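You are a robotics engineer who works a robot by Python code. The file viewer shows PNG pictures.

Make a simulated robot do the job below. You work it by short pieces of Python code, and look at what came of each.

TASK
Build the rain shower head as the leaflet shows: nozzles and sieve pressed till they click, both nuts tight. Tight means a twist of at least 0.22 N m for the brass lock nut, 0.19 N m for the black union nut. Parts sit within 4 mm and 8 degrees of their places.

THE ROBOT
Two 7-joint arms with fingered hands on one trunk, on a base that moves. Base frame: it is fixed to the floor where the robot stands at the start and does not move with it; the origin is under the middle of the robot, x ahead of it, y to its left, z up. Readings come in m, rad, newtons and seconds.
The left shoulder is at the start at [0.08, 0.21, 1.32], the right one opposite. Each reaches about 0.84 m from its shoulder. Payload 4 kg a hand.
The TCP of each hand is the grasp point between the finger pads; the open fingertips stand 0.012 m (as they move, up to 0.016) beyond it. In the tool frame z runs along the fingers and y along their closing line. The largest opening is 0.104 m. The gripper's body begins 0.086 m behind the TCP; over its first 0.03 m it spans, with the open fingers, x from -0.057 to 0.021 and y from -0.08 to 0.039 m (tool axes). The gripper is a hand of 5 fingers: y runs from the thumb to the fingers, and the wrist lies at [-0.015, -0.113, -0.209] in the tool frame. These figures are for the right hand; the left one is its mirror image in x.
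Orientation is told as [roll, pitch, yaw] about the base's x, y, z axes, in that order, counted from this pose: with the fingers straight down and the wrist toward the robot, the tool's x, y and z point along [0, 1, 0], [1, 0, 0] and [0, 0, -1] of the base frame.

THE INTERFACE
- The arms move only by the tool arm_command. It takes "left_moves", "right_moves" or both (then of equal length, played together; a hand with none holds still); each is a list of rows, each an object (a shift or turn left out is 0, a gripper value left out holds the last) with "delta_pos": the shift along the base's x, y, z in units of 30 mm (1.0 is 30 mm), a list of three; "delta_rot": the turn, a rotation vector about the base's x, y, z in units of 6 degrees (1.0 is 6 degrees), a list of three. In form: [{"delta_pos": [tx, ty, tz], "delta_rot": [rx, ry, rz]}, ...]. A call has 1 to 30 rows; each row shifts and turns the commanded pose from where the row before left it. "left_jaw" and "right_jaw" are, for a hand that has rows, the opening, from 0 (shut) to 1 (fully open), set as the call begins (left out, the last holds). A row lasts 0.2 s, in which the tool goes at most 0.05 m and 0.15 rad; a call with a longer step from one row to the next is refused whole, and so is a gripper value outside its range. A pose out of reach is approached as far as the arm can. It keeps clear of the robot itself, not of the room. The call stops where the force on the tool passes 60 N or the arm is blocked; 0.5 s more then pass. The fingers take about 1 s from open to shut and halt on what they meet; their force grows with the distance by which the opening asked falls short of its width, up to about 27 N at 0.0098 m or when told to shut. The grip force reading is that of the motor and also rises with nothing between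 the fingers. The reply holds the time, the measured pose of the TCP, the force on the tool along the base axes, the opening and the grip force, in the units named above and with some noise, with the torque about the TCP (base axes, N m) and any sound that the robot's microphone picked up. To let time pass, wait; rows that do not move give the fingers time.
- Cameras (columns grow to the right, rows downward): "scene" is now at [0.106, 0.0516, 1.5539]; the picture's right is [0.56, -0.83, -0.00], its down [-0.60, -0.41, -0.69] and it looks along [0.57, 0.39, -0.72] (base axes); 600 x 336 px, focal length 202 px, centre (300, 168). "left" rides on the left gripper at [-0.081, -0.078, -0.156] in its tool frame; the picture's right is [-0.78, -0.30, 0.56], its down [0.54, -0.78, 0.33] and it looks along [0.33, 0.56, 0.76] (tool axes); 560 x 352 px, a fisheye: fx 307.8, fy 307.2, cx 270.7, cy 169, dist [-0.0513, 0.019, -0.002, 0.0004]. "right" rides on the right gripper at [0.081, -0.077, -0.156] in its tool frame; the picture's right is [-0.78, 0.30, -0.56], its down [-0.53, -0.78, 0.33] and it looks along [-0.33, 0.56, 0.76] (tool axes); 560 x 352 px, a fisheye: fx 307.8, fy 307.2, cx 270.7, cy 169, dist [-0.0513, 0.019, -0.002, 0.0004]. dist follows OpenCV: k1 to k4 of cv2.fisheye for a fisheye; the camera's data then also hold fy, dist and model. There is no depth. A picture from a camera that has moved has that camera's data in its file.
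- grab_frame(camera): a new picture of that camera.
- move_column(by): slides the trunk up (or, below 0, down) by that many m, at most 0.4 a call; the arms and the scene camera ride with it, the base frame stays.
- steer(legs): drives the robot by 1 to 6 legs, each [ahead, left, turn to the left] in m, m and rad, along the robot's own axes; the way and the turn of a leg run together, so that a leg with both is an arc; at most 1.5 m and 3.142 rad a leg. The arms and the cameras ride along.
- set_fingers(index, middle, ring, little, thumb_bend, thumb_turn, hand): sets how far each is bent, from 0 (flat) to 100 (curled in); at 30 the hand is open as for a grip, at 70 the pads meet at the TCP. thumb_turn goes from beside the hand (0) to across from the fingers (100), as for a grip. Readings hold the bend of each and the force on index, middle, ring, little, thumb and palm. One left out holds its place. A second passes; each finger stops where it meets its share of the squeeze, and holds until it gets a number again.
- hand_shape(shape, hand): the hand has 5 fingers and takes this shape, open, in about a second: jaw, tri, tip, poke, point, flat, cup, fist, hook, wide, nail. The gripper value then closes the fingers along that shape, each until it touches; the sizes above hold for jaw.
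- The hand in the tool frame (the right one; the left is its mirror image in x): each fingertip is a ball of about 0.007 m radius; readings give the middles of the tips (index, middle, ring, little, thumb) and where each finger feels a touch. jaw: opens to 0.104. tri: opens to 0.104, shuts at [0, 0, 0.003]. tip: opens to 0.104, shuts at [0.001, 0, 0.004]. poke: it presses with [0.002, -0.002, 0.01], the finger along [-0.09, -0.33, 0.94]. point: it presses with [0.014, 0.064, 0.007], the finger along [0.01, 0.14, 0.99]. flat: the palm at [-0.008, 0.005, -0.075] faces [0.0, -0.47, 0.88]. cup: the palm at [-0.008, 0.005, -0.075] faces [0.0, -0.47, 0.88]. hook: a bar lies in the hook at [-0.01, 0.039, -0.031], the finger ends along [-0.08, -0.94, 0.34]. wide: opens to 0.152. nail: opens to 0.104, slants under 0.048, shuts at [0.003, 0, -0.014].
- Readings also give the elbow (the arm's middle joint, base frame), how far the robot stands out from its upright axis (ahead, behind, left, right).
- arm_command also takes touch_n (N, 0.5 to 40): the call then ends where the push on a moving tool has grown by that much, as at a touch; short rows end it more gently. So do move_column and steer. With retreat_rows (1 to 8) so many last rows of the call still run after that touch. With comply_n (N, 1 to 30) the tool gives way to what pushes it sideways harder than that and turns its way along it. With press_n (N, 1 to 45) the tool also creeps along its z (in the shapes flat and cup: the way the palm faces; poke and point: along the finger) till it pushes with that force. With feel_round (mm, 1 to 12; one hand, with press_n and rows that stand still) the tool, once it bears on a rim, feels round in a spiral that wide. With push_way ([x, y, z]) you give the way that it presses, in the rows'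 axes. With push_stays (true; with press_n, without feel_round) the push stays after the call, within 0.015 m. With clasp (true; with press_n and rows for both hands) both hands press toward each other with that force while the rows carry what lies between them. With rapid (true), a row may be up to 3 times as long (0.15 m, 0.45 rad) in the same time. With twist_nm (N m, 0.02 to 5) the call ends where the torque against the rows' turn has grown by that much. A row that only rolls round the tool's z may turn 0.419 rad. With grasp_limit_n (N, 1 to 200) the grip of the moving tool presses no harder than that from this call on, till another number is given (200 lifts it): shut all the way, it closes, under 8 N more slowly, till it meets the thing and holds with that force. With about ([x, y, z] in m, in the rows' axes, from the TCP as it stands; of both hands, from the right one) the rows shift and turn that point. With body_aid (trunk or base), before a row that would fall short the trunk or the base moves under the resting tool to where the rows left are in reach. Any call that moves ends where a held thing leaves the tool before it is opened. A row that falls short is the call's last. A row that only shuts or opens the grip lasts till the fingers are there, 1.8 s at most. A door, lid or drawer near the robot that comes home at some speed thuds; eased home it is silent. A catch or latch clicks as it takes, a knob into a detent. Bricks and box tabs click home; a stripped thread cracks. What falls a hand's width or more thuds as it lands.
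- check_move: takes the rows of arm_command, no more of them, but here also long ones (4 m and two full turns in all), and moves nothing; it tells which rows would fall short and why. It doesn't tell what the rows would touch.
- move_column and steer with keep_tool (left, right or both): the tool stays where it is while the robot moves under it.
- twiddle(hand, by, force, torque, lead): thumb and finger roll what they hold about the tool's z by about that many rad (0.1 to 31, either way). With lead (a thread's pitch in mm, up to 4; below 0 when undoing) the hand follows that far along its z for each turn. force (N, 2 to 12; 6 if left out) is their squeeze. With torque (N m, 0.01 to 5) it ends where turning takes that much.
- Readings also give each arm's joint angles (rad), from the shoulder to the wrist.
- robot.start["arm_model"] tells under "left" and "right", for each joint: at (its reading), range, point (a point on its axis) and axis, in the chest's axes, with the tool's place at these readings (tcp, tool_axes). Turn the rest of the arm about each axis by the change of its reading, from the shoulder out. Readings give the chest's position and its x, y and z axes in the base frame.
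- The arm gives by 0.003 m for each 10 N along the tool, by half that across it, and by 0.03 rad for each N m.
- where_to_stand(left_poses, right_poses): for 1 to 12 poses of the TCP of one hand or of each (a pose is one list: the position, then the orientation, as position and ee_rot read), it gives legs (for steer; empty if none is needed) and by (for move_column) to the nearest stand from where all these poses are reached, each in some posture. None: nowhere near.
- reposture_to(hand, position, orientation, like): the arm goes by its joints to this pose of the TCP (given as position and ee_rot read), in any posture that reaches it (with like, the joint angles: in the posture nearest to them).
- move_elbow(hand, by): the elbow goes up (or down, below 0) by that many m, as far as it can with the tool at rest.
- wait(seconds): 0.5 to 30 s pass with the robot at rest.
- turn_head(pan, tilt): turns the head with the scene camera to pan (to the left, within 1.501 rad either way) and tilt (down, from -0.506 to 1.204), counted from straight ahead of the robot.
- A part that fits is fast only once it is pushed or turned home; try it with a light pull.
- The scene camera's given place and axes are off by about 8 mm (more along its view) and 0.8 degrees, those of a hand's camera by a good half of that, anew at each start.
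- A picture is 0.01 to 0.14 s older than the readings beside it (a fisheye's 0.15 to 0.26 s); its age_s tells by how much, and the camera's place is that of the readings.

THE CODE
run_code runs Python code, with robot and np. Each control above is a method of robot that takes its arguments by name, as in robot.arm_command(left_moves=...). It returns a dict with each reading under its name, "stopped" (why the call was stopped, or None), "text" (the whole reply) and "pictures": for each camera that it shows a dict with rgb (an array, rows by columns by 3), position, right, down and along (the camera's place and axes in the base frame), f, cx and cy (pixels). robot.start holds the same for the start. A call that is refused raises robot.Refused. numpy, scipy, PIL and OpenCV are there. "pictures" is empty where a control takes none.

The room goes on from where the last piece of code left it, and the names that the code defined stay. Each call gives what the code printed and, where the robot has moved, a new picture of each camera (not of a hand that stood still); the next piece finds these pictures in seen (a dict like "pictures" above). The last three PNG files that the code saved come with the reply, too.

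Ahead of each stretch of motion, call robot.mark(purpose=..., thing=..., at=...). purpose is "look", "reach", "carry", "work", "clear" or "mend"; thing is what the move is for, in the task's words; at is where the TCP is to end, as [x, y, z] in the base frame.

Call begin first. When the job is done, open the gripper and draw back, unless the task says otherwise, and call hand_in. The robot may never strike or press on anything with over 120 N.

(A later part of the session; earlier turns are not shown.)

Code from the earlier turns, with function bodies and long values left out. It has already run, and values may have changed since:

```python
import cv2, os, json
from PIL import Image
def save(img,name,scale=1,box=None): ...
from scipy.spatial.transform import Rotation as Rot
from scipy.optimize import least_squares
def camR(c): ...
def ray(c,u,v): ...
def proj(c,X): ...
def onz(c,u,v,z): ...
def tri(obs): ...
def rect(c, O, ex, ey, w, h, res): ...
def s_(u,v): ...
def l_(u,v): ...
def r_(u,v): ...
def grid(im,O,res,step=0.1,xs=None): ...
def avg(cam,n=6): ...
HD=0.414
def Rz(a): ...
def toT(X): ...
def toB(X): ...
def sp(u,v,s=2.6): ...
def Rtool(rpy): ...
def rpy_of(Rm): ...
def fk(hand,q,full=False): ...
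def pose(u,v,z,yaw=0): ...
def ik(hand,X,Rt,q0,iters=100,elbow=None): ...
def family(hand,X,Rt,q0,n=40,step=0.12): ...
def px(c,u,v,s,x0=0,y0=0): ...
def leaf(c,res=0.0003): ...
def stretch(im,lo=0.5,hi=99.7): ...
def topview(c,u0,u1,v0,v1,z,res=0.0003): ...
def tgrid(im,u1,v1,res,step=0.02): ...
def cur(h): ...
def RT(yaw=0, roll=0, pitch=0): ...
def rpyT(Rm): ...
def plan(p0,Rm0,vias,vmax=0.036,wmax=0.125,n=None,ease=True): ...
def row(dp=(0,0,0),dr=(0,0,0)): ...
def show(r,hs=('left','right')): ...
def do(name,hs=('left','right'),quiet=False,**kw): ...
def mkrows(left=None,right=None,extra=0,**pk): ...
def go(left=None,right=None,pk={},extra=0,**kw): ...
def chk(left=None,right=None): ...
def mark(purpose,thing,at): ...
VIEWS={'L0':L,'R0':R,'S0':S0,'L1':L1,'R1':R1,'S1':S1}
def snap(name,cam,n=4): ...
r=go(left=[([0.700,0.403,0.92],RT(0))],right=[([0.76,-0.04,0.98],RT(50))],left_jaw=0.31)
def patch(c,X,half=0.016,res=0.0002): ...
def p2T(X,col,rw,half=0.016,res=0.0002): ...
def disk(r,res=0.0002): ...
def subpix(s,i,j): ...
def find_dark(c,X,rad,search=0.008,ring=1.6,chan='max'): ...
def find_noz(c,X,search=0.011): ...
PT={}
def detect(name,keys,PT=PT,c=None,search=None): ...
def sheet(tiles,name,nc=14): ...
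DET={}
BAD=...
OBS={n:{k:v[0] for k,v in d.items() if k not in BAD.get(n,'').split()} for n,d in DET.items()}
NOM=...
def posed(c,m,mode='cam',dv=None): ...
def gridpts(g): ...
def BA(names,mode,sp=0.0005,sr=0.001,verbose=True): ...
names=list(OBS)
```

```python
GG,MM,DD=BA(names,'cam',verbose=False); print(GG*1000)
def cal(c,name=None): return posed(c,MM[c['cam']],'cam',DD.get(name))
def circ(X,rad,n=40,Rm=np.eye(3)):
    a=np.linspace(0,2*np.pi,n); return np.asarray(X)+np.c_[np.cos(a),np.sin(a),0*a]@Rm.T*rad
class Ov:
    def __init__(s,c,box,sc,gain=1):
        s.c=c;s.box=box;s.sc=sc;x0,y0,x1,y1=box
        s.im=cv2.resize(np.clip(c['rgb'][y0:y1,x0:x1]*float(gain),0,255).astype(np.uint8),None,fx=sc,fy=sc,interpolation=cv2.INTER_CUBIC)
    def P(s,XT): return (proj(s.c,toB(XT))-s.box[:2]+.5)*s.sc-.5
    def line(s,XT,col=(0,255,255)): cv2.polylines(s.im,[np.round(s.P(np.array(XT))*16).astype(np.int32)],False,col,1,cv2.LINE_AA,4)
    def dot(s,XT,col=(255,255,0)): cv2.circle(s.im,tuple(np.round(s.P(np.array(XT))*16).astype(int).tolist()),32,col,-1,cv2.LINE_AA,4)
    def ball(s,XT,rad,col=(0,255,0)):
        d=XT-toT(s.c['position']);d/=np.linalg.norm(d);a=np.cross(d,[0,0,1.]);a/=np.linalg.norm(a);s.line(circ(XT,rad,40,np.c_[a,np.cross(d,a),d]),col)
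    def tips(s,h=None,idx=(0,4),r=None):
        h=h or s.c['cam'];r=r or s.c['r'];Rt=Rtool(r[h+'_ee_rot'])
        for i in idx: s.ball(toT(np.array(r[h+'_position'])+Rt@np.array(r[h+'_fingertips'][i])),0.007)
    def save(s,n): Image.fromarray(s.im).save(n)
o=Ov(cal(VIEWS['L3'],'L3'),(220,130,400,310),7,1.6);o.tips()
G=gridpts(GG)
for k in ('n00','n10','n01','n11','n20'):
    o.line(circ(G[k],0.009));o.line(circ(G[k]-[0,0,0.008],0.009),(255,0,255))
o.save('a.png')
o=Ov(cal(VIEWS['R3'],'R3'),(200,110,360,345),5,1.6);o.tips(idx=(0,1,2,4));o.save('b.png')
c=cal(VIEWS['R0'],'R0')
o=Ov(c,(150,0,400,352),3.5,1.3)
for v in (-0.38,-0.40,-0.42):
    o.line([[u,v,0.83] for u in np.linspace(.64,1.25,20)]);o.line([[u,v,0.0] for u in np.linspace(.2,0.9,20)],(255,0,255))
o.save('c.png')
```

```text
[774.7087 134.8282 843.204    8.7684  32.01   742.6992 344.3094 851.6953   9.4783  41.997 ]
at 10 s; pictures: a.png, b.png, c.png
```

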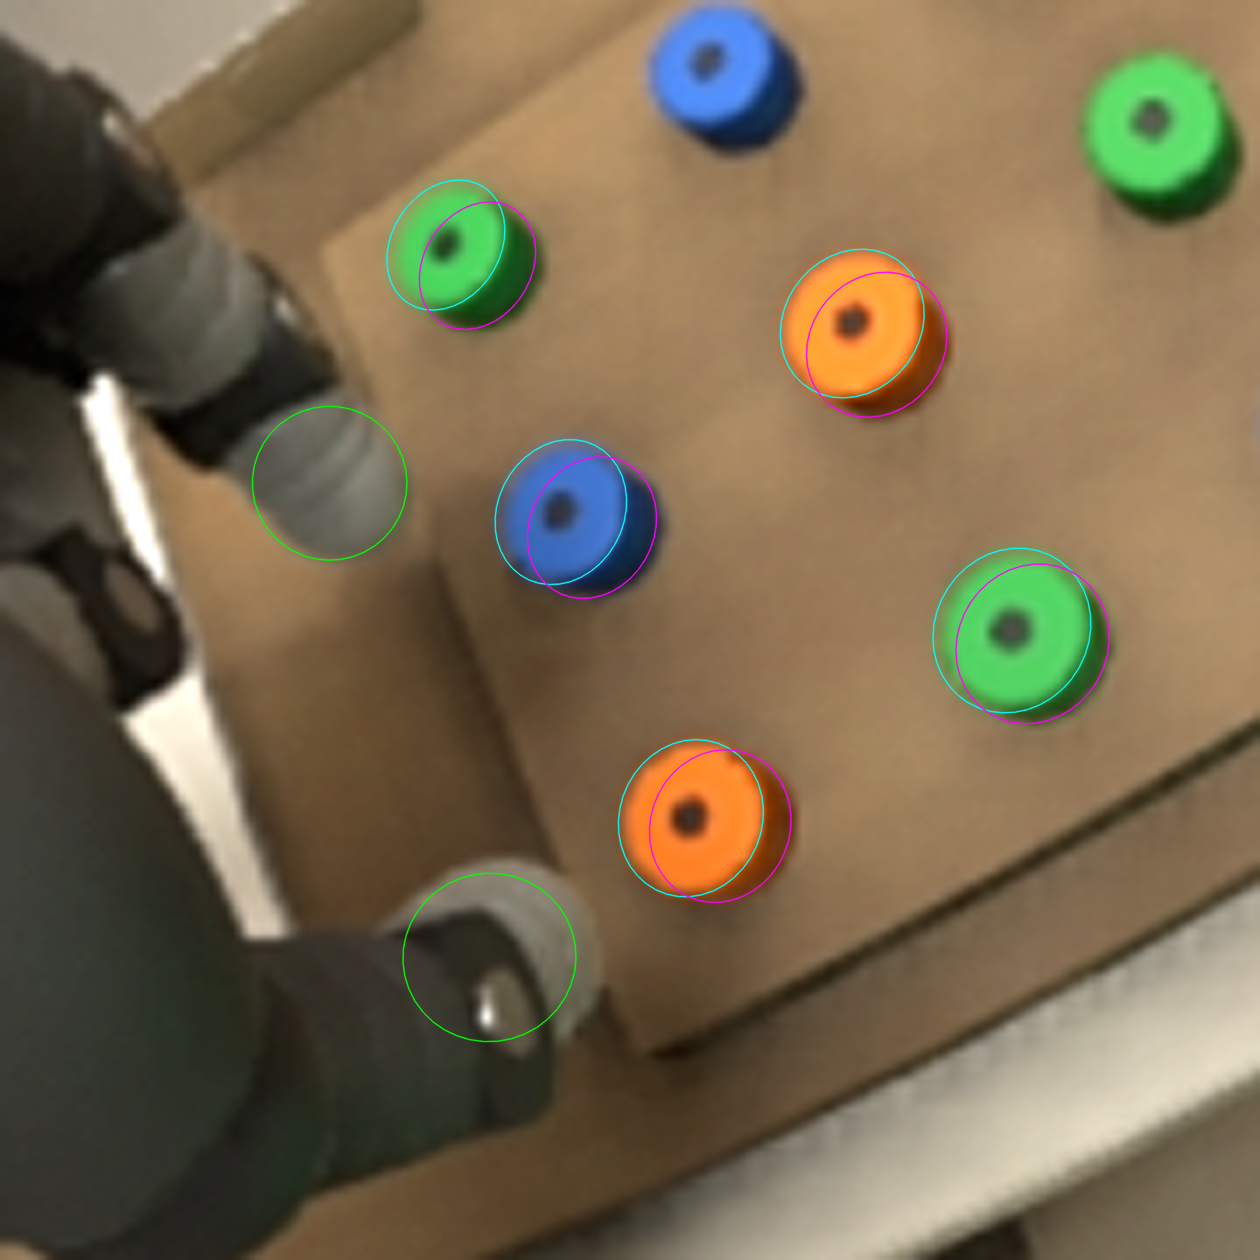

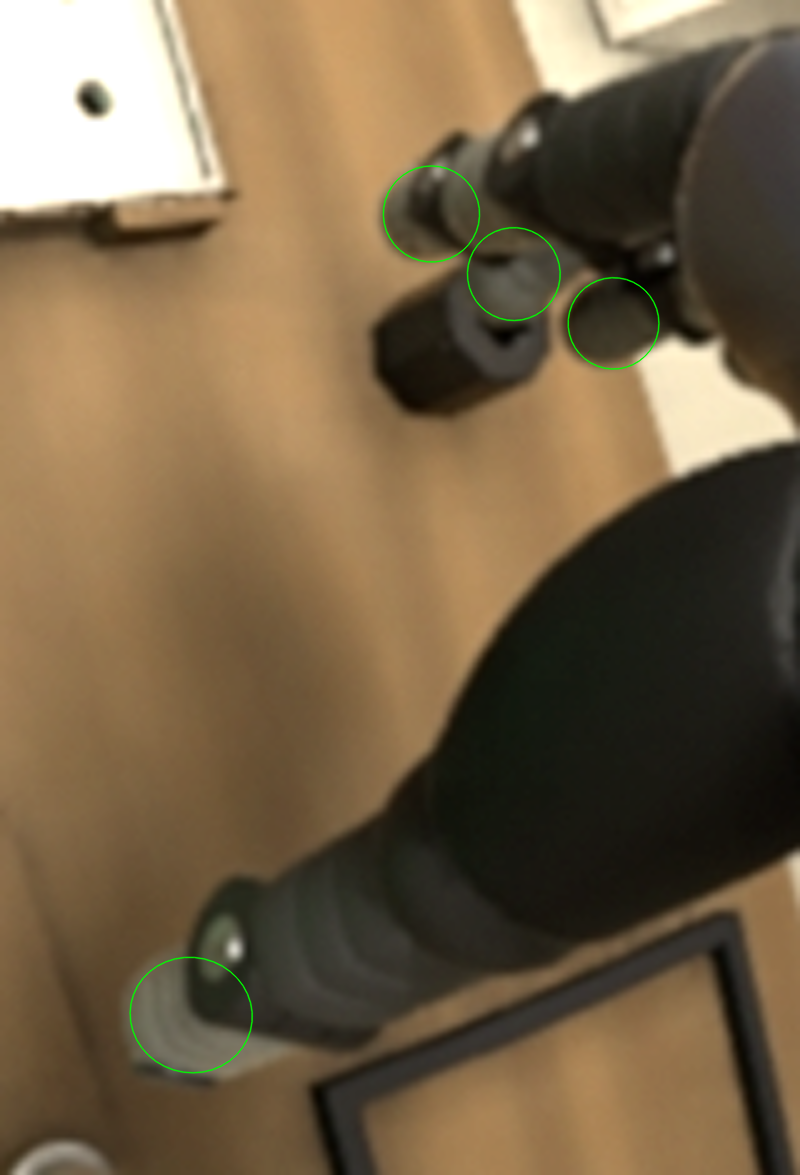

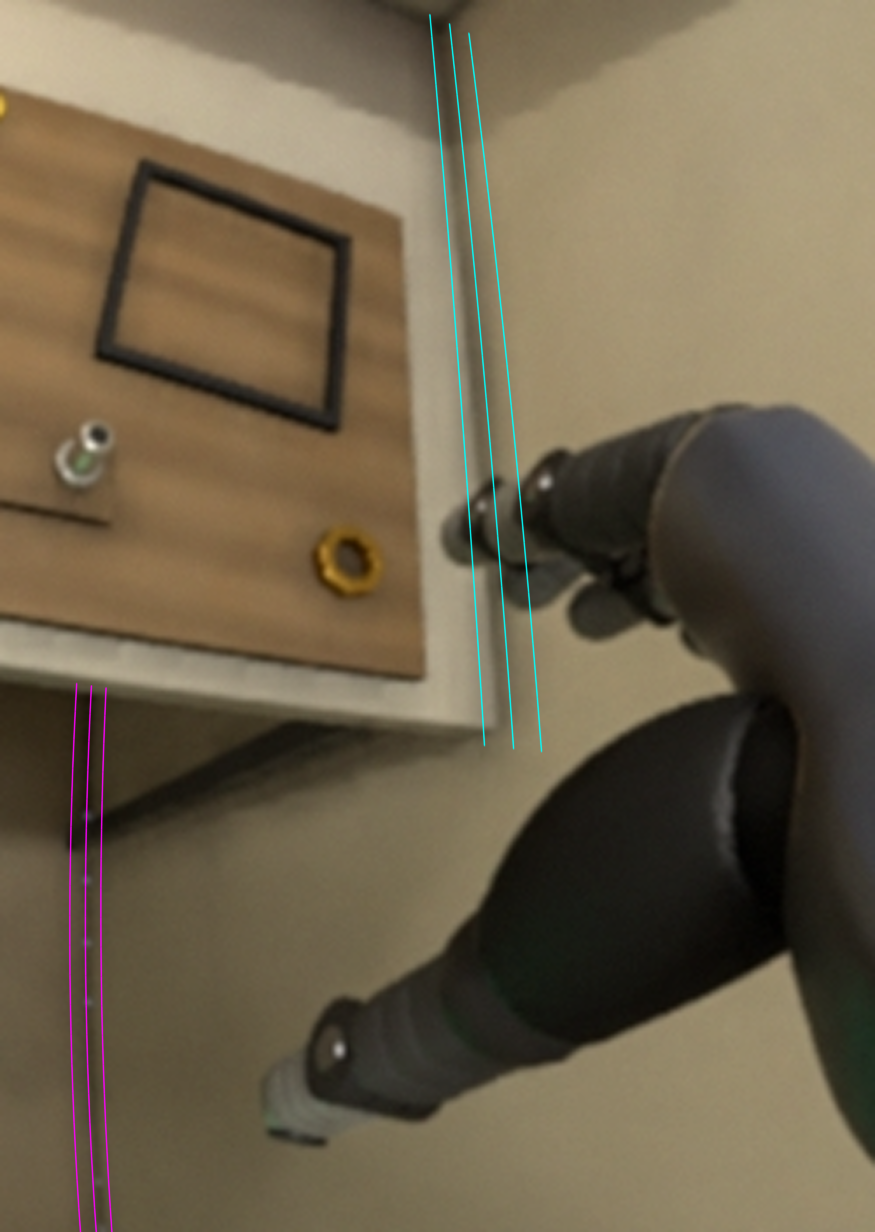

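```python
mark('clear','right elbow away from the wall',cur('right')[0])
r=do('move_elbow',hand='right',by=-0.22); print(r['stands out'],r['right_joint angles'],toT(r['chest position']))
snap('R4','right')
G=gridpts(GG);print(G['n00'])
mark('reach','orange nozzle',G['n00'])
r=go(left=[([G['n00'][0],G['n00'][1],0.866],RT(0))],extra=1)
c=snap('L4','left')
o=Ov(cal(c),(220,130,400,310),7,1.6);o.tips()
for k in ('n00','n10','n01','n11','n20'):
    o.line(circ(G[k],0.009));o.line(circ(G[k]-[0,0,0.008],0.009),(255,0,255))
o.save('a.png')
```

```text
t=11.8 stopped: None []
  L [0.6997 0.4033 0.9202] [ 0.1  0.  -0.1] F [-1.   0.4 -0.2] T [-0.02  0.01  0.02] w 0.0332 g 0.1 ff [0.0, 0.0, 0.0, 0.0, 0.0, 0.0] elb [0.35 0.38 0.95]
  R [ 0.7616 -0.0414  0.979 ] [ 0.   0.  49.8] F [-0.4  0.4  0.6] T [ 0.02  0.   -0.01] w 0.1035 g 0.0 ff [0.0, 0.0, 0.1, 0.1, 0.0, 0.0] elb [ 0.46 -0.26  1.04]
[0.554, 0.27, 0.323, 0.482] [1.021, 0.85, -1.154, 1.792, 1.126, -1.431, -0.386] [0.2889 0.1423 1.2494]
[0.7001 0.4069 0.8517]
t=12.9 stopped: None ["left joints allow a turn about the tool's z of: [3.665, -1.396]"]
  L [0.6992 0.4072 0.8664] [-0.1  0.1 -0.1] F [ 0.3  0.7 -0.9] T [ 0.    0.   -0.01] w 0.0332 g 0.0 ff [0.0, 0.1, 0.1, 0.1, 0.1, 0.0] elb [0.35 0.28 0.96]
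at 13 s; pictures: scene, left, a.png
```

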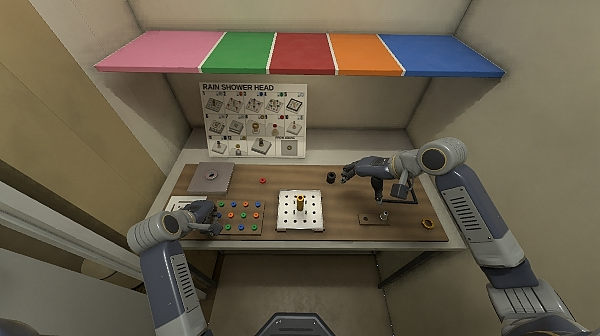

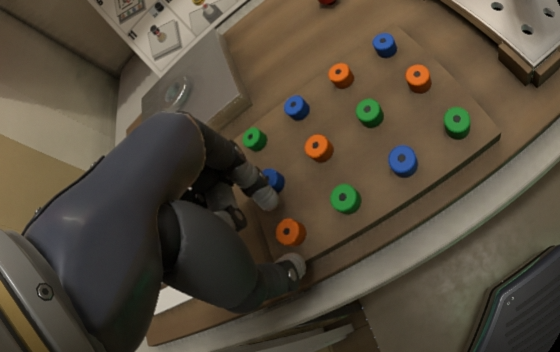

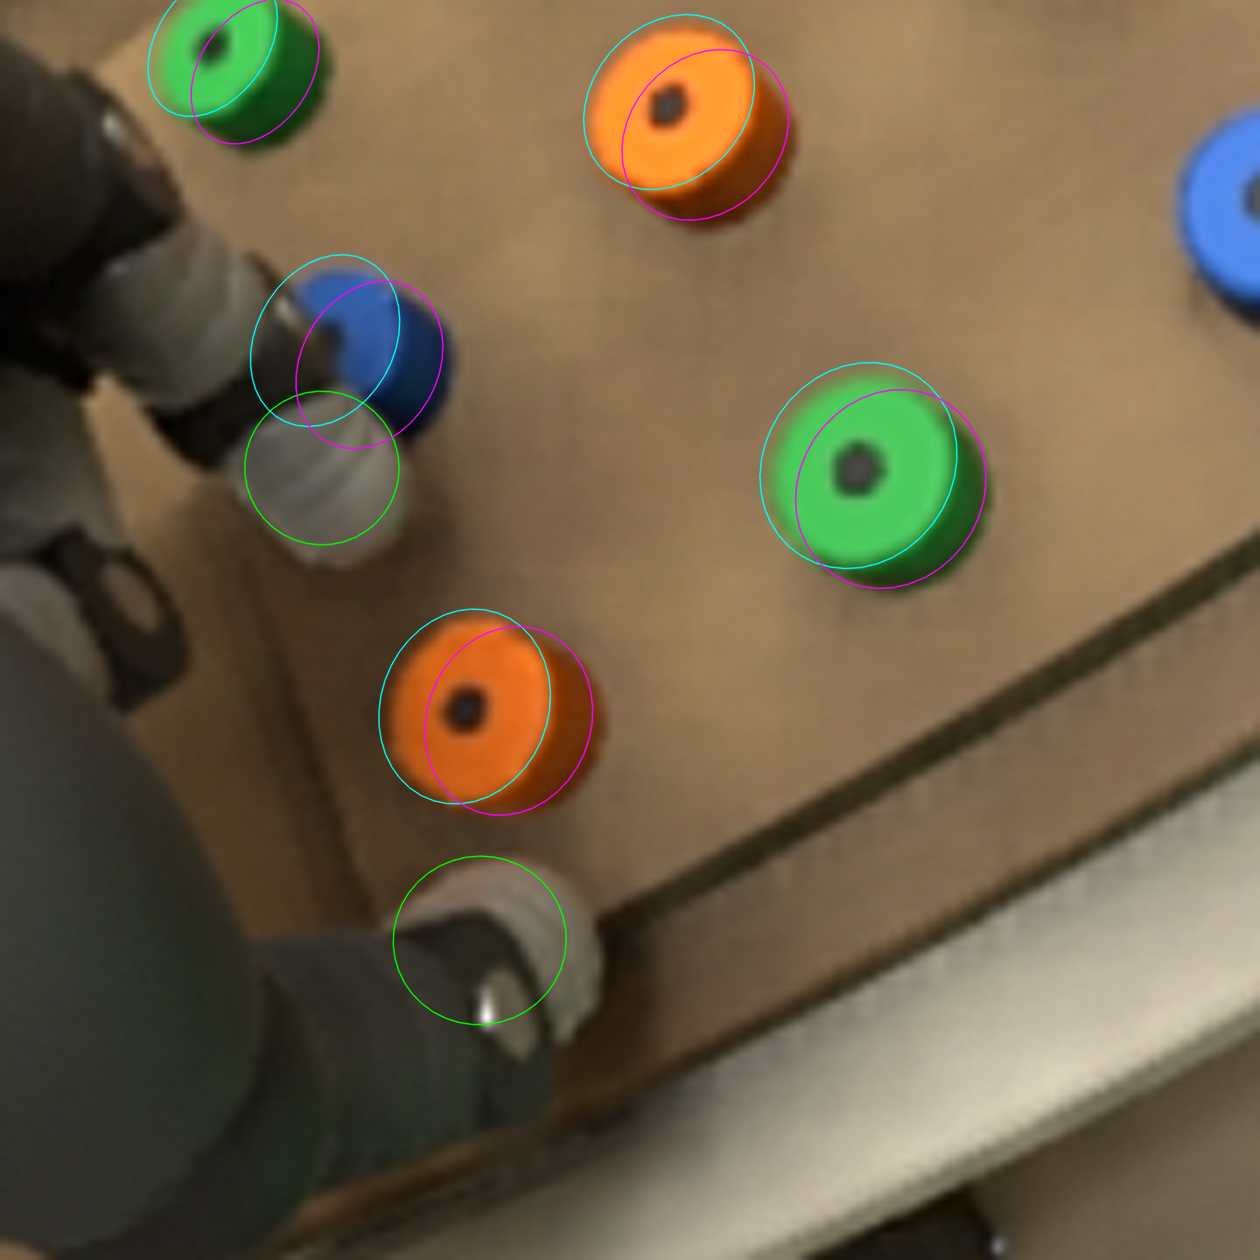

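```python
for k in ('R3','R4','L3','L4'):
    c=VIEWS[k];h=c['cam'];Rm=Rtool(c['r'][h+'_ee_rot']);print(k,toT(c['position']),c['along'],(c['position']-c['r'][h+'_position'])@Rm, np.degrees(Rot.from_matrix(Rm.T@camR(c)).as_rotvec()))
def add_view(n,keys=None,tiles=None,drop=''):
    G=gridpts(GG); c=cal(VIEWS[n]); out={}
    for k in keys or G:
        q=proj(c,toB(G[k]))
        if not(6<q[0]<553 and 6<q[1]<345) or k in drop.split(): continue
        X,sc,im,(j,i)=find_dark(c,G[k],0.0024,0.003,1.8) if k[0]=='n' else find_dark(c,G[k],0.0048,0.003)
        if np.linalg.norm(X-G[k])<0.0025 and sc>(25 if k[0]=='n' else 55): out[k]=proj(c,toB(X))
    OBS[n]=out; return list(out)
print(add_view('L4',drop='n10'),add_view('R4',drop='h20 h30'),add_view('L3'))
for mode in ('tcp','cam'): GG,MM,DD=BA(list(OBS),mode)
```

```text
R3 [ 0.6495 -0.0482  1.1338] [ 0.4771  0.4385 -0.7616] [ 0.0813 -0.0775 -0.1549] [-38.5633  38.456  143.5901]
R4 [ 0.6495 -0.0482  1.1338] [ 0.4773  0.4392 -0.7611] [ 0.0813 -0.0776 -0.1548] [-38.5808  38.5232 143.5783]
L3 [0.6241 0.3224 1.0763] [ 0.372   0.5284 -0.7631] [-0.0806 -0.0754 -0.1558] [ -38.5588  -38.2484 -143.7513]
L4 [0.6215 0.3271 1.022 ] [ 0.3733  0.5272 -0.7634] [-0.0805 -0.0778 -0.1554] [ -38.5788  -38.4085 -143.7687]
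['n00', 'n01', 'n02', 'n03', 'n11', 'n12', 'n13', 'n20', 'n21', 'n22', 'n23', 'h00'] ['h00', 'h01', 'h02', 'h03', 'h10', 'h13', 'h23', 'h31', 'h32', 'h33'] ['n00', 'n01', 'n02', 'n03', 'n10', 'n11', 'n12', 'n13', 'n20', 'n21', 'n22', 'n23', 'h00', 'h01', 'h10', 'h20', 'h30']
tcp cost 21.799393623411135 grid [0.7744 0.1339 0.8445 0.0122 0.032  0.7418 0.3433 0.8532 0.0116 0.042 ]
{'left': array([-0.0005, -0.0011,  0.0082, -0.0003,  0.0001,  0.0011]), 'right': array([ 0.0004, -0.0004, -0.0019, -0.0013, -0.0035,  0.0017])}
L0 rms 0.10 [ 0.4 -0.1 -0.1 -0.4 -0.8 -0.1]
L1 rms 0.09 [-0.3  0.3 -0.2  0.6  0.7 -0.5]
L2 rms 0.06 [ 0.1 -0.1 -0.  -0.2 -0.2  0.2]
L3 rms 0.09 [ 0.3  0.2 -0.1  0.3  0.1  0.3]
R0 rms 0.07 [-0.2 -0.1 -0.2 -0.3  0.7  0.2]
R1 rms 0.08 [-0.1  0.8  0.5  0.8  0.1 -0.1]
R2 rms 0.07 [ 0.3 -0.3 -0.6 -0.4 -0.4 -0. ]
R3 rms 0.09 [ 0.3 -0.5 -0.  -0.5 -0.2 -0.1]
L4 rms 0.08 [-0.8 -0.5  0.4 -0.6  0.3  0. ]
R4 rms 0.11 [-0.2  0.5  0.3  0.9  0.4 -0. ]
cam cost 19.811925412397702 grid [0.7755 0.1347 0.8422 0.0095 0.032  0.7434 0.3443 0.8508 0.0098 0.042 ]
{'left': array([-0.0003, -0.0008,  0.0102,  0.0026,  0.0001,  0.003 ]), 'right': array([ 0.0006, -0.0016, -0.0016, -0.0046, -0.0025,  0.0038])}
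L0 rms 0.10 [ 0.2 -0.2 -0.1 -0.4 -0.5 -0. ]
L1 rms 0.08 [ 0.2 -0.  -0.2 -0.  -0.1  0.2]
L2 rms 0.07 [-0.   0.7 -0.1  0.9  0.2 -0.1]
L3 rms 0.07 [-0.6 -0.1 -0.1 -0.1  0.3  0.2]
R0 rms 0.06 [ 0.  -0.1 -0.1 -0.2  0.  -0. ]
R1 rms 0.06 [ 0.4 -0.2  0.  -0.4 -0.7 -0.1]
R2 rms 0.06 [-0.6  0.5  0.1  0.6  0.7  0.2]
R3 rms 0.09 [ 0.3 -0.4 -0.2 -0.7 -0.2 -0.1]
L4 rms 0.09 [-0.  -0.2  0.5 -0.4  0.1 -0.4]
R4 rms 0.12 [-0.2  0.4  0.2  0.6  0.5 -0.1]
at 13 s; pictures: none, as the robot has not moved
```

```python
GG,MM,DD=BA(list(OBS),'tcp',sp=0.0007,verbose=False); print(GG,MM)
G=gridpts(GG)
def mount(h):
    m=MM[h];return NOM[h][0]+NOM[h][1]@m[:3],NOM[h][1]@Rot.from_rotvec(m[3:]).as_matrix()
def cal(c,name=None): return posed(c,MM[c['cam']],'tcp',DD.get(name))
def tool_of(c):
    p,Rm=mount(c['cam']);Rt=camR(c)@Rm.T;return toT(np.array(c['position'])-Rt@p),Rz(-HD)@Rt
def tips(s,idx=(0,4)):
    h=s.c['cam'];X,Rt=tool_of(s.c)
    for i in idx: s.ball(X+Rt@np.array(s.c['r'][h+'_fingertips'][i]),0.007)
Ov.tips=tips
c=cal(VIEWS['L4'],'L4');print(tool_of(c)[0],rpyT(tool_of(c)[1]))
o=Ov(c,(230,160,380,300),9,1.6);o.tips()
for k in ('n00','n01'):
    o.line(circ(G[k],0.0085));o.line(circ(G[k]-[0,0,0.009],0.0085),(255,0,255))
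o.save('a.png')
o=Ov(c,(360,20,490,190),8,1.2)
for k in ('n02','n03','n12','n13','n23'):
    o.line(circ(G[k],0.0085));o.line(circ(G[k]-[0,0,0.009],0.0085),(255,0,255))
o.save('b.png')
o=Ov(cal(VIEWS['R3'],'R3'),(200,110,360,345),5,1.6);o.tips(idx=(0,1,2,4));o.save('c.png')
```

```text
[0.7743 0.1339 0.8444 0.0123 0.032  0.7417 0.3433 0.8531 0.0117 0.042 ] {'left': array([-0.0005, -0.0011,  0.0082, -0.0005,  0.0002,  0.001 ]), 'right': array([ 0.0003, -0.0004, -0.002 , -0.0015, -0.0035,  0.0015])}
[0.6981 0.407  0.8668] [-0.1357  0.08   -0.0555]
at 13 s; pictures: a.png, b.png, c.png
```

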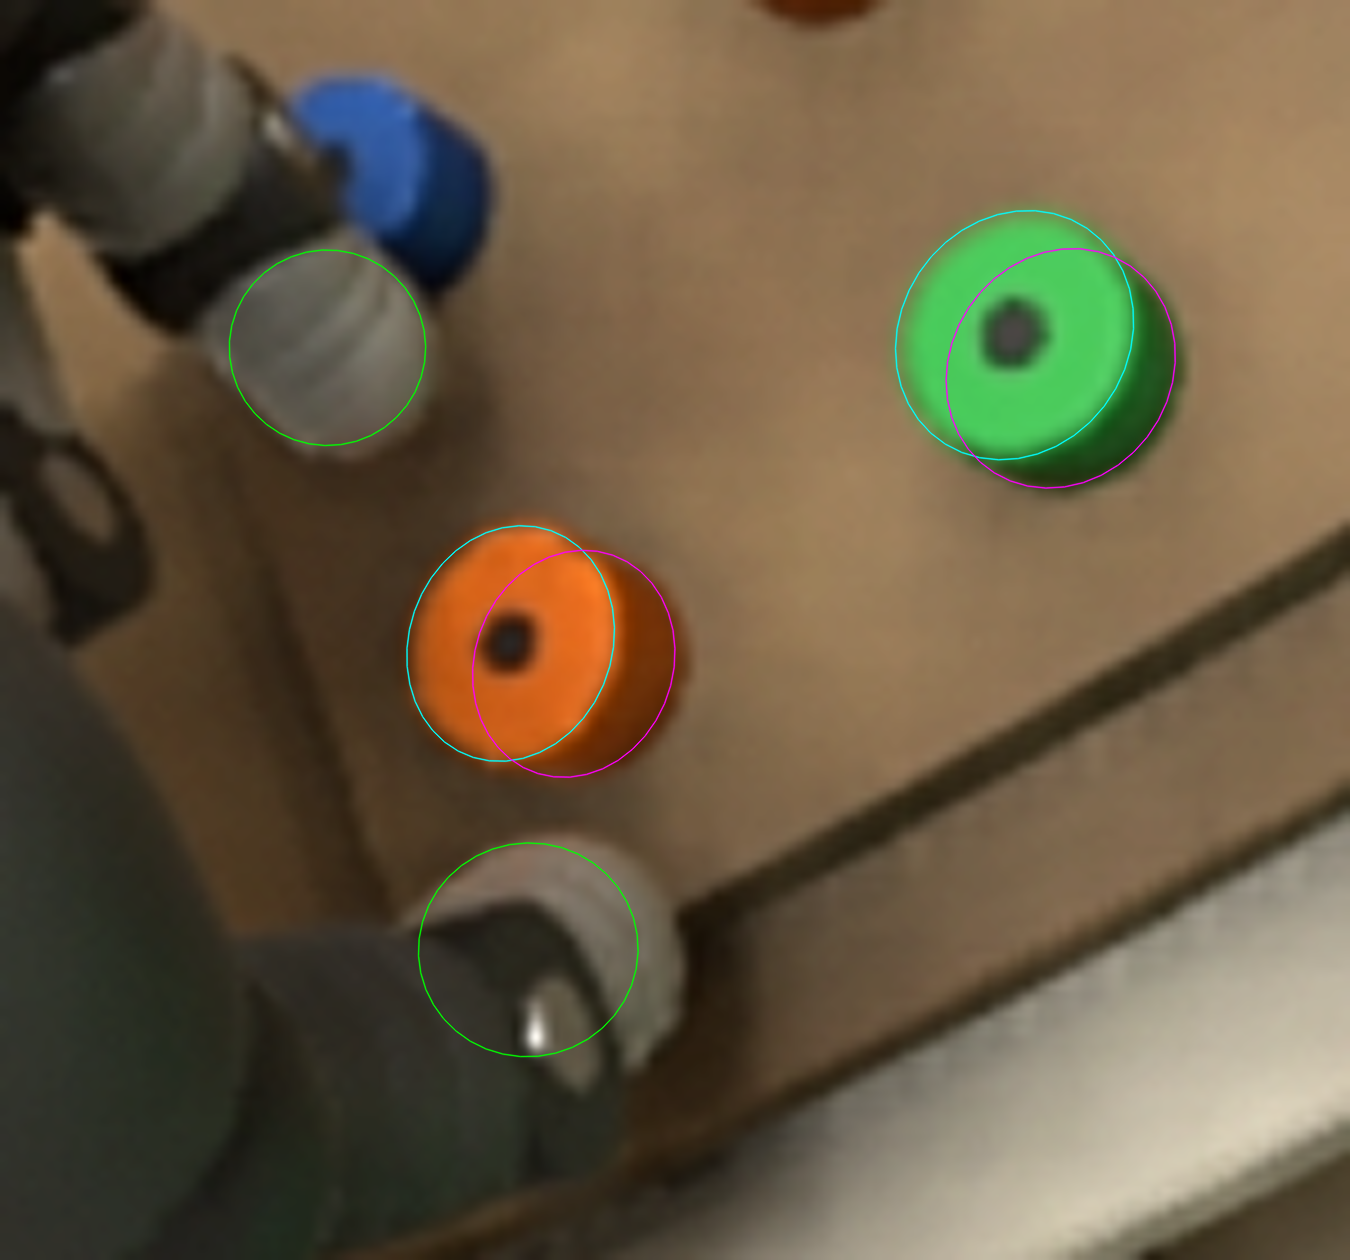

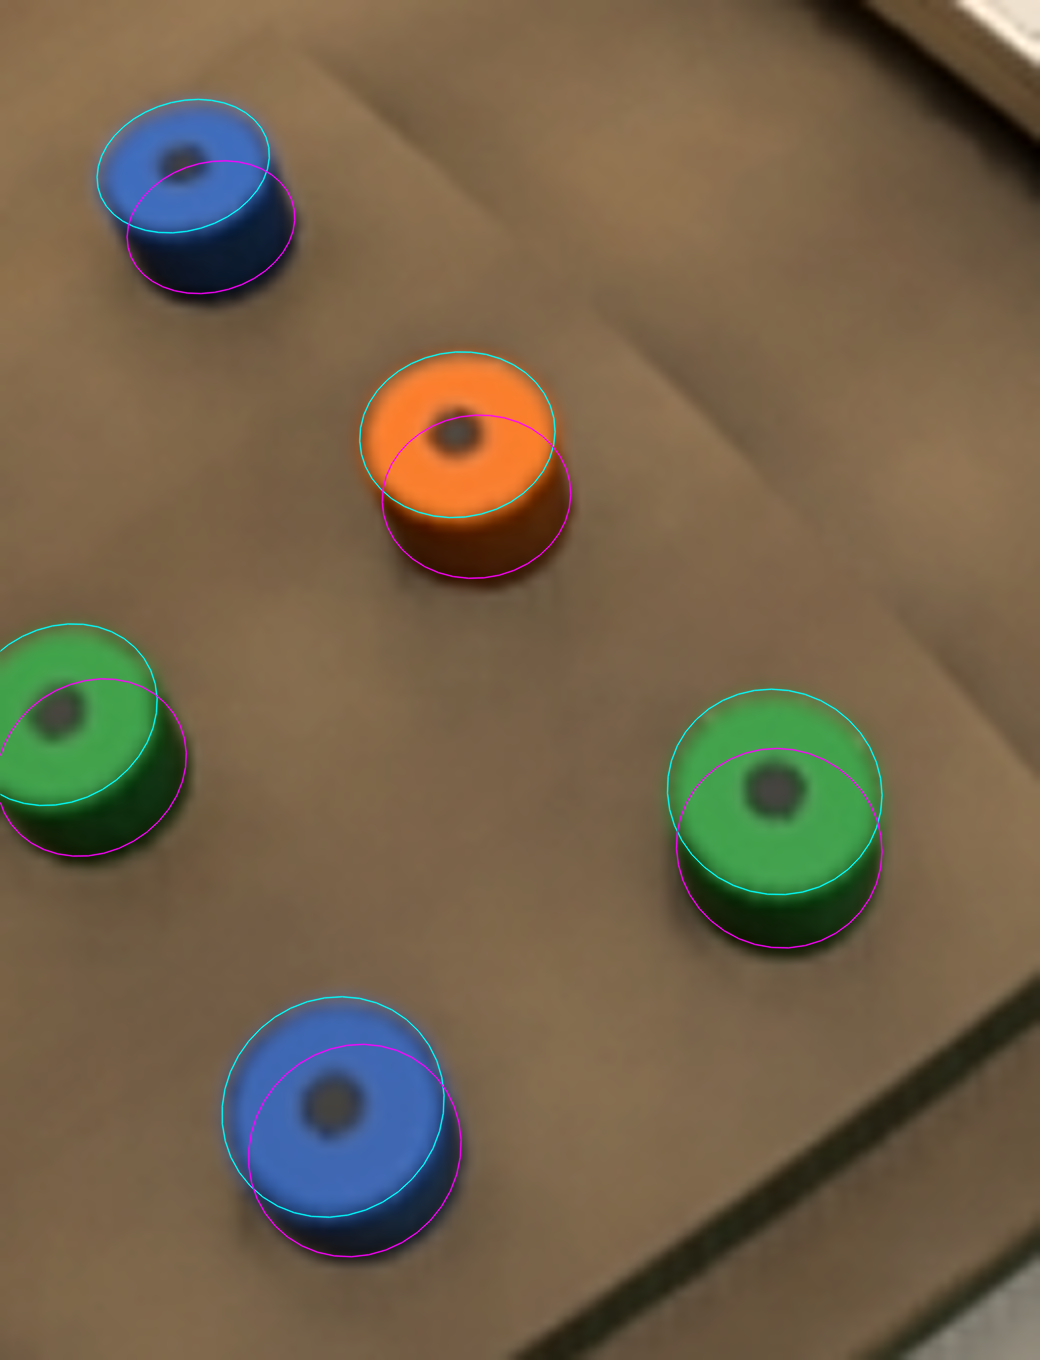

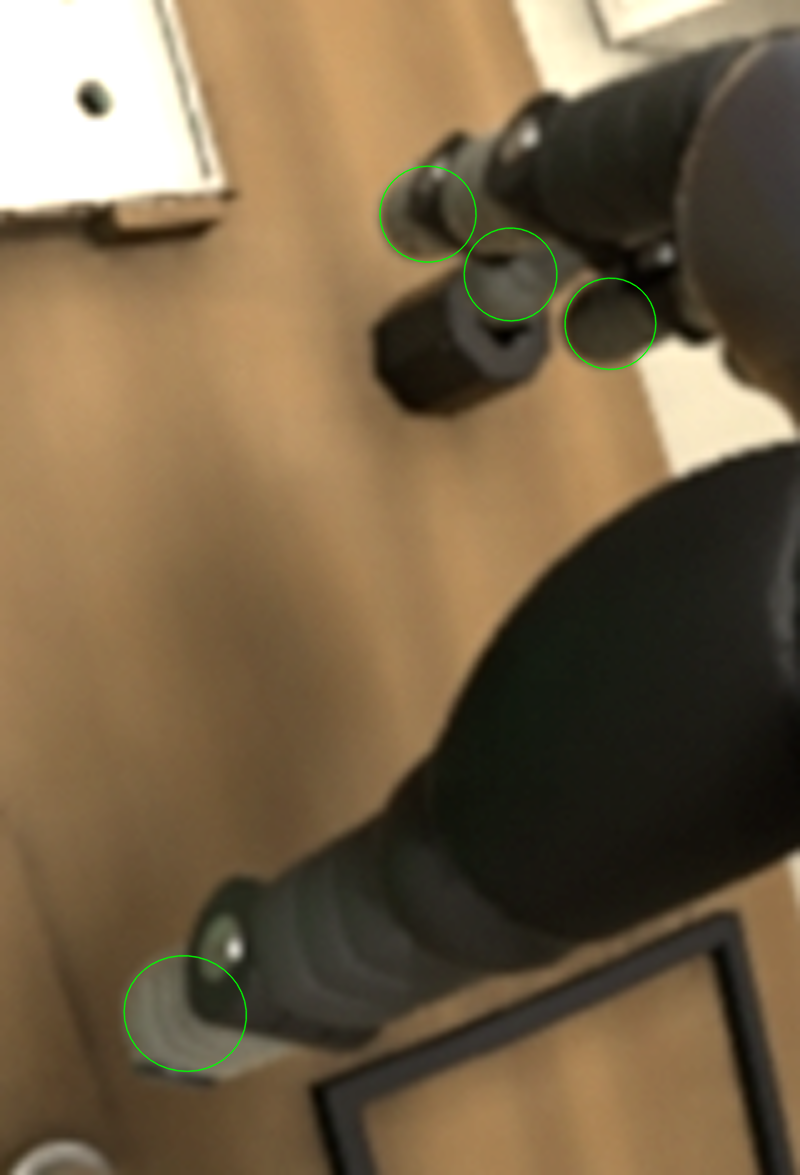

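```python
def lin(dp,n,dr=(0,0,0)): return [row(np.array(dp)/n,np.array(dr)/n) for i in range(n)]
def arm(h,rows,jaw=None,quiet=False,**kw):
    a={h+'_moves':rows}
    if jaw is not None: a[h+'_jaw']=jaw
    return do('arm_command',hs=[h],quiet=quiet,**a,**kw)
X,Rt=tool_of(c)
d=np.r_[G['n00'][:2],0.8555]-X; print(d)
r=arm('left',[row([d[0],d[1],d[2]*.4])]+lin([0,0,d[2]*.6],2),touch_n=4)
r=arm('left',[row()],jaw=0.0,grasp_limit_n=12); print(r['left_fingertips'],r['text'])
c=snap('L5','left')
o=Ov(cal(c),(230,160,380,300),9,1.6);o.tips();o.line(circ(G['n00'],0.0085));o.save('a.png')
```

```text
[ 0.0009 -0.0012 -0.0113]
t=14.0 stopped: None ["left joints allow a turn about the tool's z of: [3.665, -1.396]"]
  L [0.7012 0.406  0.8554] [ 0.   0.1 -0.1] F [-0.7  0.2  0.2] T [ 0.05 -0.04 -0.01] w 0.0332 g 0.1 ff [0.0, 0.0, 0.0, 0.1, 0.1, 0.0] elb [0.34 0.27 0.96]
t=15.3 stopped: None ["left joints allow a turn about the tool's z of: [3.665, -1.396]"]
  L [0.7013 0.4063 0.8556] [-0.1  0.   0.1] F [-0.5  0.3 -0.1] T [-0.01 -0.01 -0.03] w 0.013 g 10.8 ff [6.6, 0.0, 0.0, 0.0, 6.4, 0.0] elb [0.35 0.28 0.96]
[[-0.0011, 0.0109, 0.0042], [0.0087, -0.0043, -0.0492], [0.0247, -0.0077, -0.0573], [0.0367, -0.0079, -0.0637], [0.0001, -0.0157, 0.0024]] clock: 15.3
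left_position: [0.4786, 0.6541, 0.8556]
left_ee_rot: [-0.001, 0.0, 0.416]
left_wrist_force: [-0.6, 0.1, -0.1]
left_mean force: [0.06, 0.06, 0.17]
left_torque: [-0.01, -0.01, -0.03]
left_grip_width: 0.013
left_gripper_force: 10.8
left_shape: tip
left_bend: [67.0, 94.0, 96.0, 98.0, 63.0, 100.0]
left_finger forces: [6.6, 0.0, 0.0, 0.0, 6.4, 0.0]
left_fingertips: [[-0.0011, 0.0109, 0.0042], [0.0087, -0.0043, -0.0492], [0.0247, -0.0077, -0.0573], [0.0367, -0.0079, -0.0637], [0.0001, -0.0157, 0.0024]]
left_touch: [[0.0, 0.0055, 0.0047], -, -, -, [0.0008, -0.0108, 0.0027]]
left_joint angles: [1.506, -0.229, -1.052, 1.986, 0.112, -1.302, -0.52]
left_elbow: [0.2041, 0.3945, 0.96]
right_position: [0.7141, 0.2684, 0.9792]
right_ee_rot: [0.0, 0.0, 1.284]
right_wrist_force: [0.1, 1.0, 0.0]
right_mean force: [0.14, -0.07, -0.12]
right_torque: [0.0, -0.04, 0.0]
right_grip_width: 0.1035
right_gripper_force: 0.1
right_shape: jaw
right_bend: [30.0, 30.0, 30.0, 30.0, 30.0, 97.0]
right_finger forces: [0.0, 0.1, 0.0, 0.0, 0.0, 0.0]
right_fingertips: [[0.0059, 0.058, 0.003], [-0.0111, 0.0591, 0.0044], [-0.028, 0.0591, -0.0001], [-0.0426, 0.0566, -0.0192], [0.0002, -0.0592, 0.0023]]
right_joint angles: [1.023, 0.85, -1.157, 1.792, 1.126, -1.428, -0.386]
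right_elbow: [0.5351, -0.0549, 1.0432]
left joints allow a turn about the tool's z of: [3.665, -1.396]
trunk travel left (down, up): [-0.625, 0.215]
robot x, y, heading: [0.2061, 0.249, 0.421]
stands out: [0.555, 0.27, 0.326, 0.483]
chest position: [0.2083, 0.2476, 1.2502]
chest axes: [[0.9153, 0.4029, -0.0019], [-0.4029, 0.9153, 0.0005], [0.002, 0.0003, 1.0]]
head pan, tilt: [-0.002, 0.85]
at 15 s; pictures: scene, left, a.png
```

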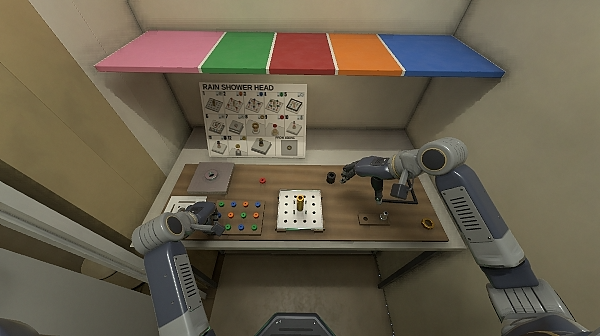

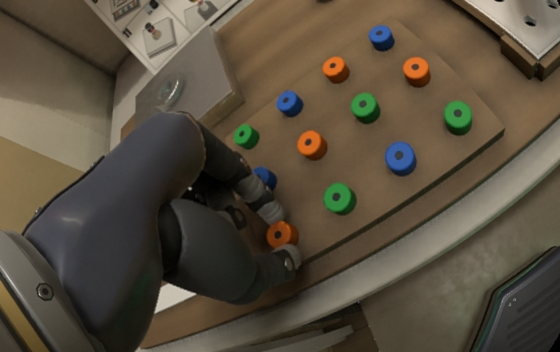

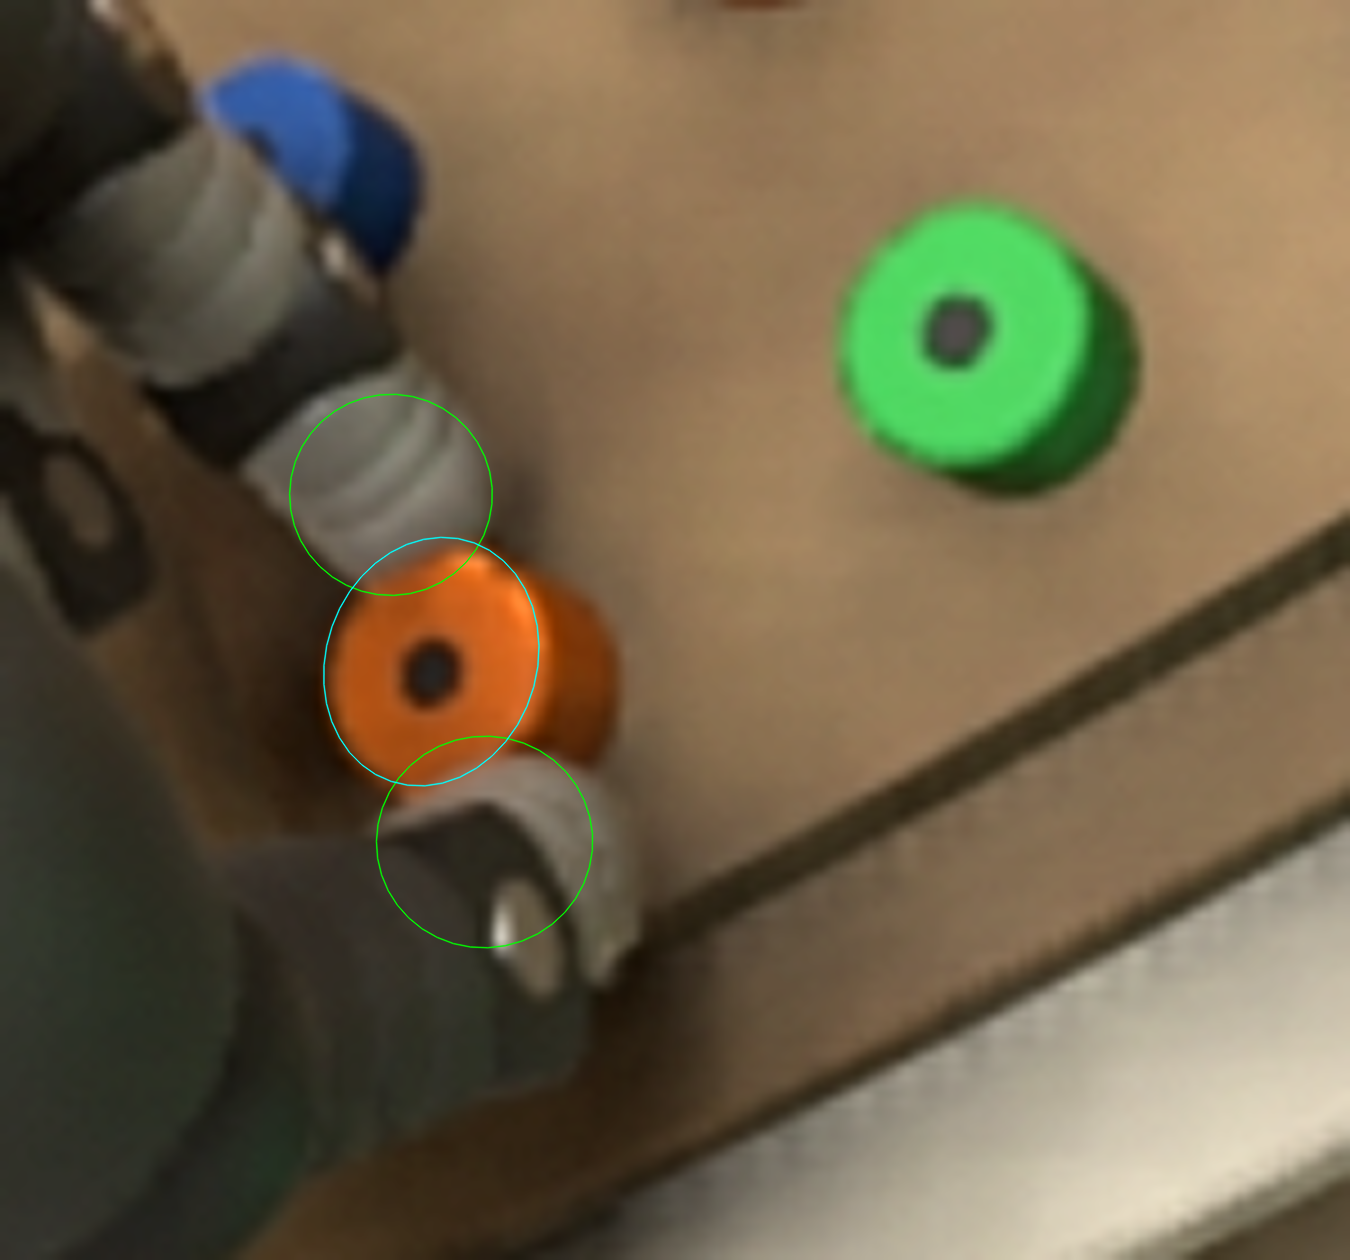

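```python
GONE=set()
def locate(c,drop='',verbose=True,extra={}):
    # refine the camera pose on the known grids
    cc=cal(c); ob={}
    for it in range(2):
        ob={}
        for k,X0 in {**G,**extra}.items():
            if k in GONE or k in drop.split(): continue
            q=proj(cc,toB(X0))
            if not(8<q[0]<551 and 8<q[1]<343): continue
            dot=k[0] in 'np'
            X,sc,im,_=find_dark(cc,X0,0.0024,0.0035,1.8) if dot else find_dark(cc,X0,0.0048,0.0035)
            if np.linalg.norm(X-X0)<(0.0032 if it==0 else 0.001) and sc>(22 if dot else 50): ob[k]=(X0,proj(cc,toB(X)))
        if len(ob)<1: print('locate: no features'); return cal(c)
        XX=toB(np.array([v[0] for v in ob.values()]));UV=np.array([v[1] for v in ob.values()])
        Xt=np.array(c['r'][c['cam']+'_position'])
        def mk(dv):
            c0=cal(c); off=np.array(c0['position'])-Xt
            return posed(c,MM[c['cam']],'tcp',np.r_[dv[:3]+np.cross(dv[3:],off),dv[3:]])
        f=lambda dv:np.r_[((proj(mk(dv),XX)-UV)/0.25).ravel(),dv/([0.001]*3+[0.003]*3)]
        s=least_squares(f,np.zeros(6),x_scale=1e-3,loss='cauchy');cc=mk(s.x)
    if verbose: print('locate',len(ob),'rms %.2f'%np.sqrt(((proj(cc,XX)-UV)**2).mean()),(toT(s.x[:3])*1000).round(1),np.degrees(toT(s.x[3:])).round(2))
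    return cc
def held_dot(cc,zt,guess=(0,0),search=0.005,rad=0.0024):
    X,Rt=tool_of(cc); X0=X+Rt@np.array([guess[0],guess[1],zt])
    Xd,sc,im,_=find_dark(cc,X0,rad,search,1.8)
    return Xd,(Xd-X)@Rt,sc
GONE.add('n00')
cc=locate(c); X,Rt=tool_of(cc); ZT=X[2]-G['n00'][2]; print(X,ZT,held_dot(cc,ZT),G['n00'])
p=cur('left')[0]; H=G['h00']; print(H)
mark('carry','orange nozzle',H+[0,0,0.012])
r=go(left=[(p+[0,0,0.022],None),(p+[0.002,-0.02,0.042],None),([H[0],H[1]+0.02,0.897],None),([H[0]+0.002,H[1],0.888],RT(0))],pk=dict(vmax=0.028),extra=1)
print(r['left_touch'])
c=snap('L6','left');cc=locate(c);print(tool_of(cc)[0],held_dot(cc,ZT))
o=Ov(cc,(220,150,400,310),7,1.3);o.tips();o.line(circ(H,0.0048));o.save('a.png')
c2=snap('R6','right');save(c2['rgb'],'b.png',8,(70,0,230,130))
```

```text
locate 11 rms 0.06 [-0.4 -0.1  0.1] [-0.03  0.05 -0.17]
[0.7009 0.4062 0.8557] 0.0025561215835896434 (array([0.6977, 0.4059, 0.8531]), array([-0.0003, -0.0032,  0.0026]), np.float64(64.86251130518882)) [0.699  0.4058 0.8531]
[0.7257 0.1813 0.8444]
t=18.6 stopped: None ["left joints allow a turn about the tool's z of: [0.873, -1.571]"]
  L [0.7282 0.1803 0.889 ] [-0.1  0.   0.1] F [-0.5 -1.   0.2] T [-0.02  0.02 -0.02] w 0.0122 g 12.2 ff [10.7, 0.0, 0.0, 0.0, 10.5, 0.1] elb [0.34 0.23 0.98]
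[[-0.0003, 0.0073, 0.0044], None, None, None, [0.0008, -0.0101, 0.0027]]
locate 15 rms 0.15 [-0.6 -0.2 -1.2] [ 0.06  0.07 -0.15]
[0.7276 0.1801 0.8878] (array([0.7254, 0.1799, 0.8852]), array([-0.0002, -0.0022,  0.0026]), np.float64(37.27271272302103))
at 19 s; pictures: scene, left, a.png, b.png
```

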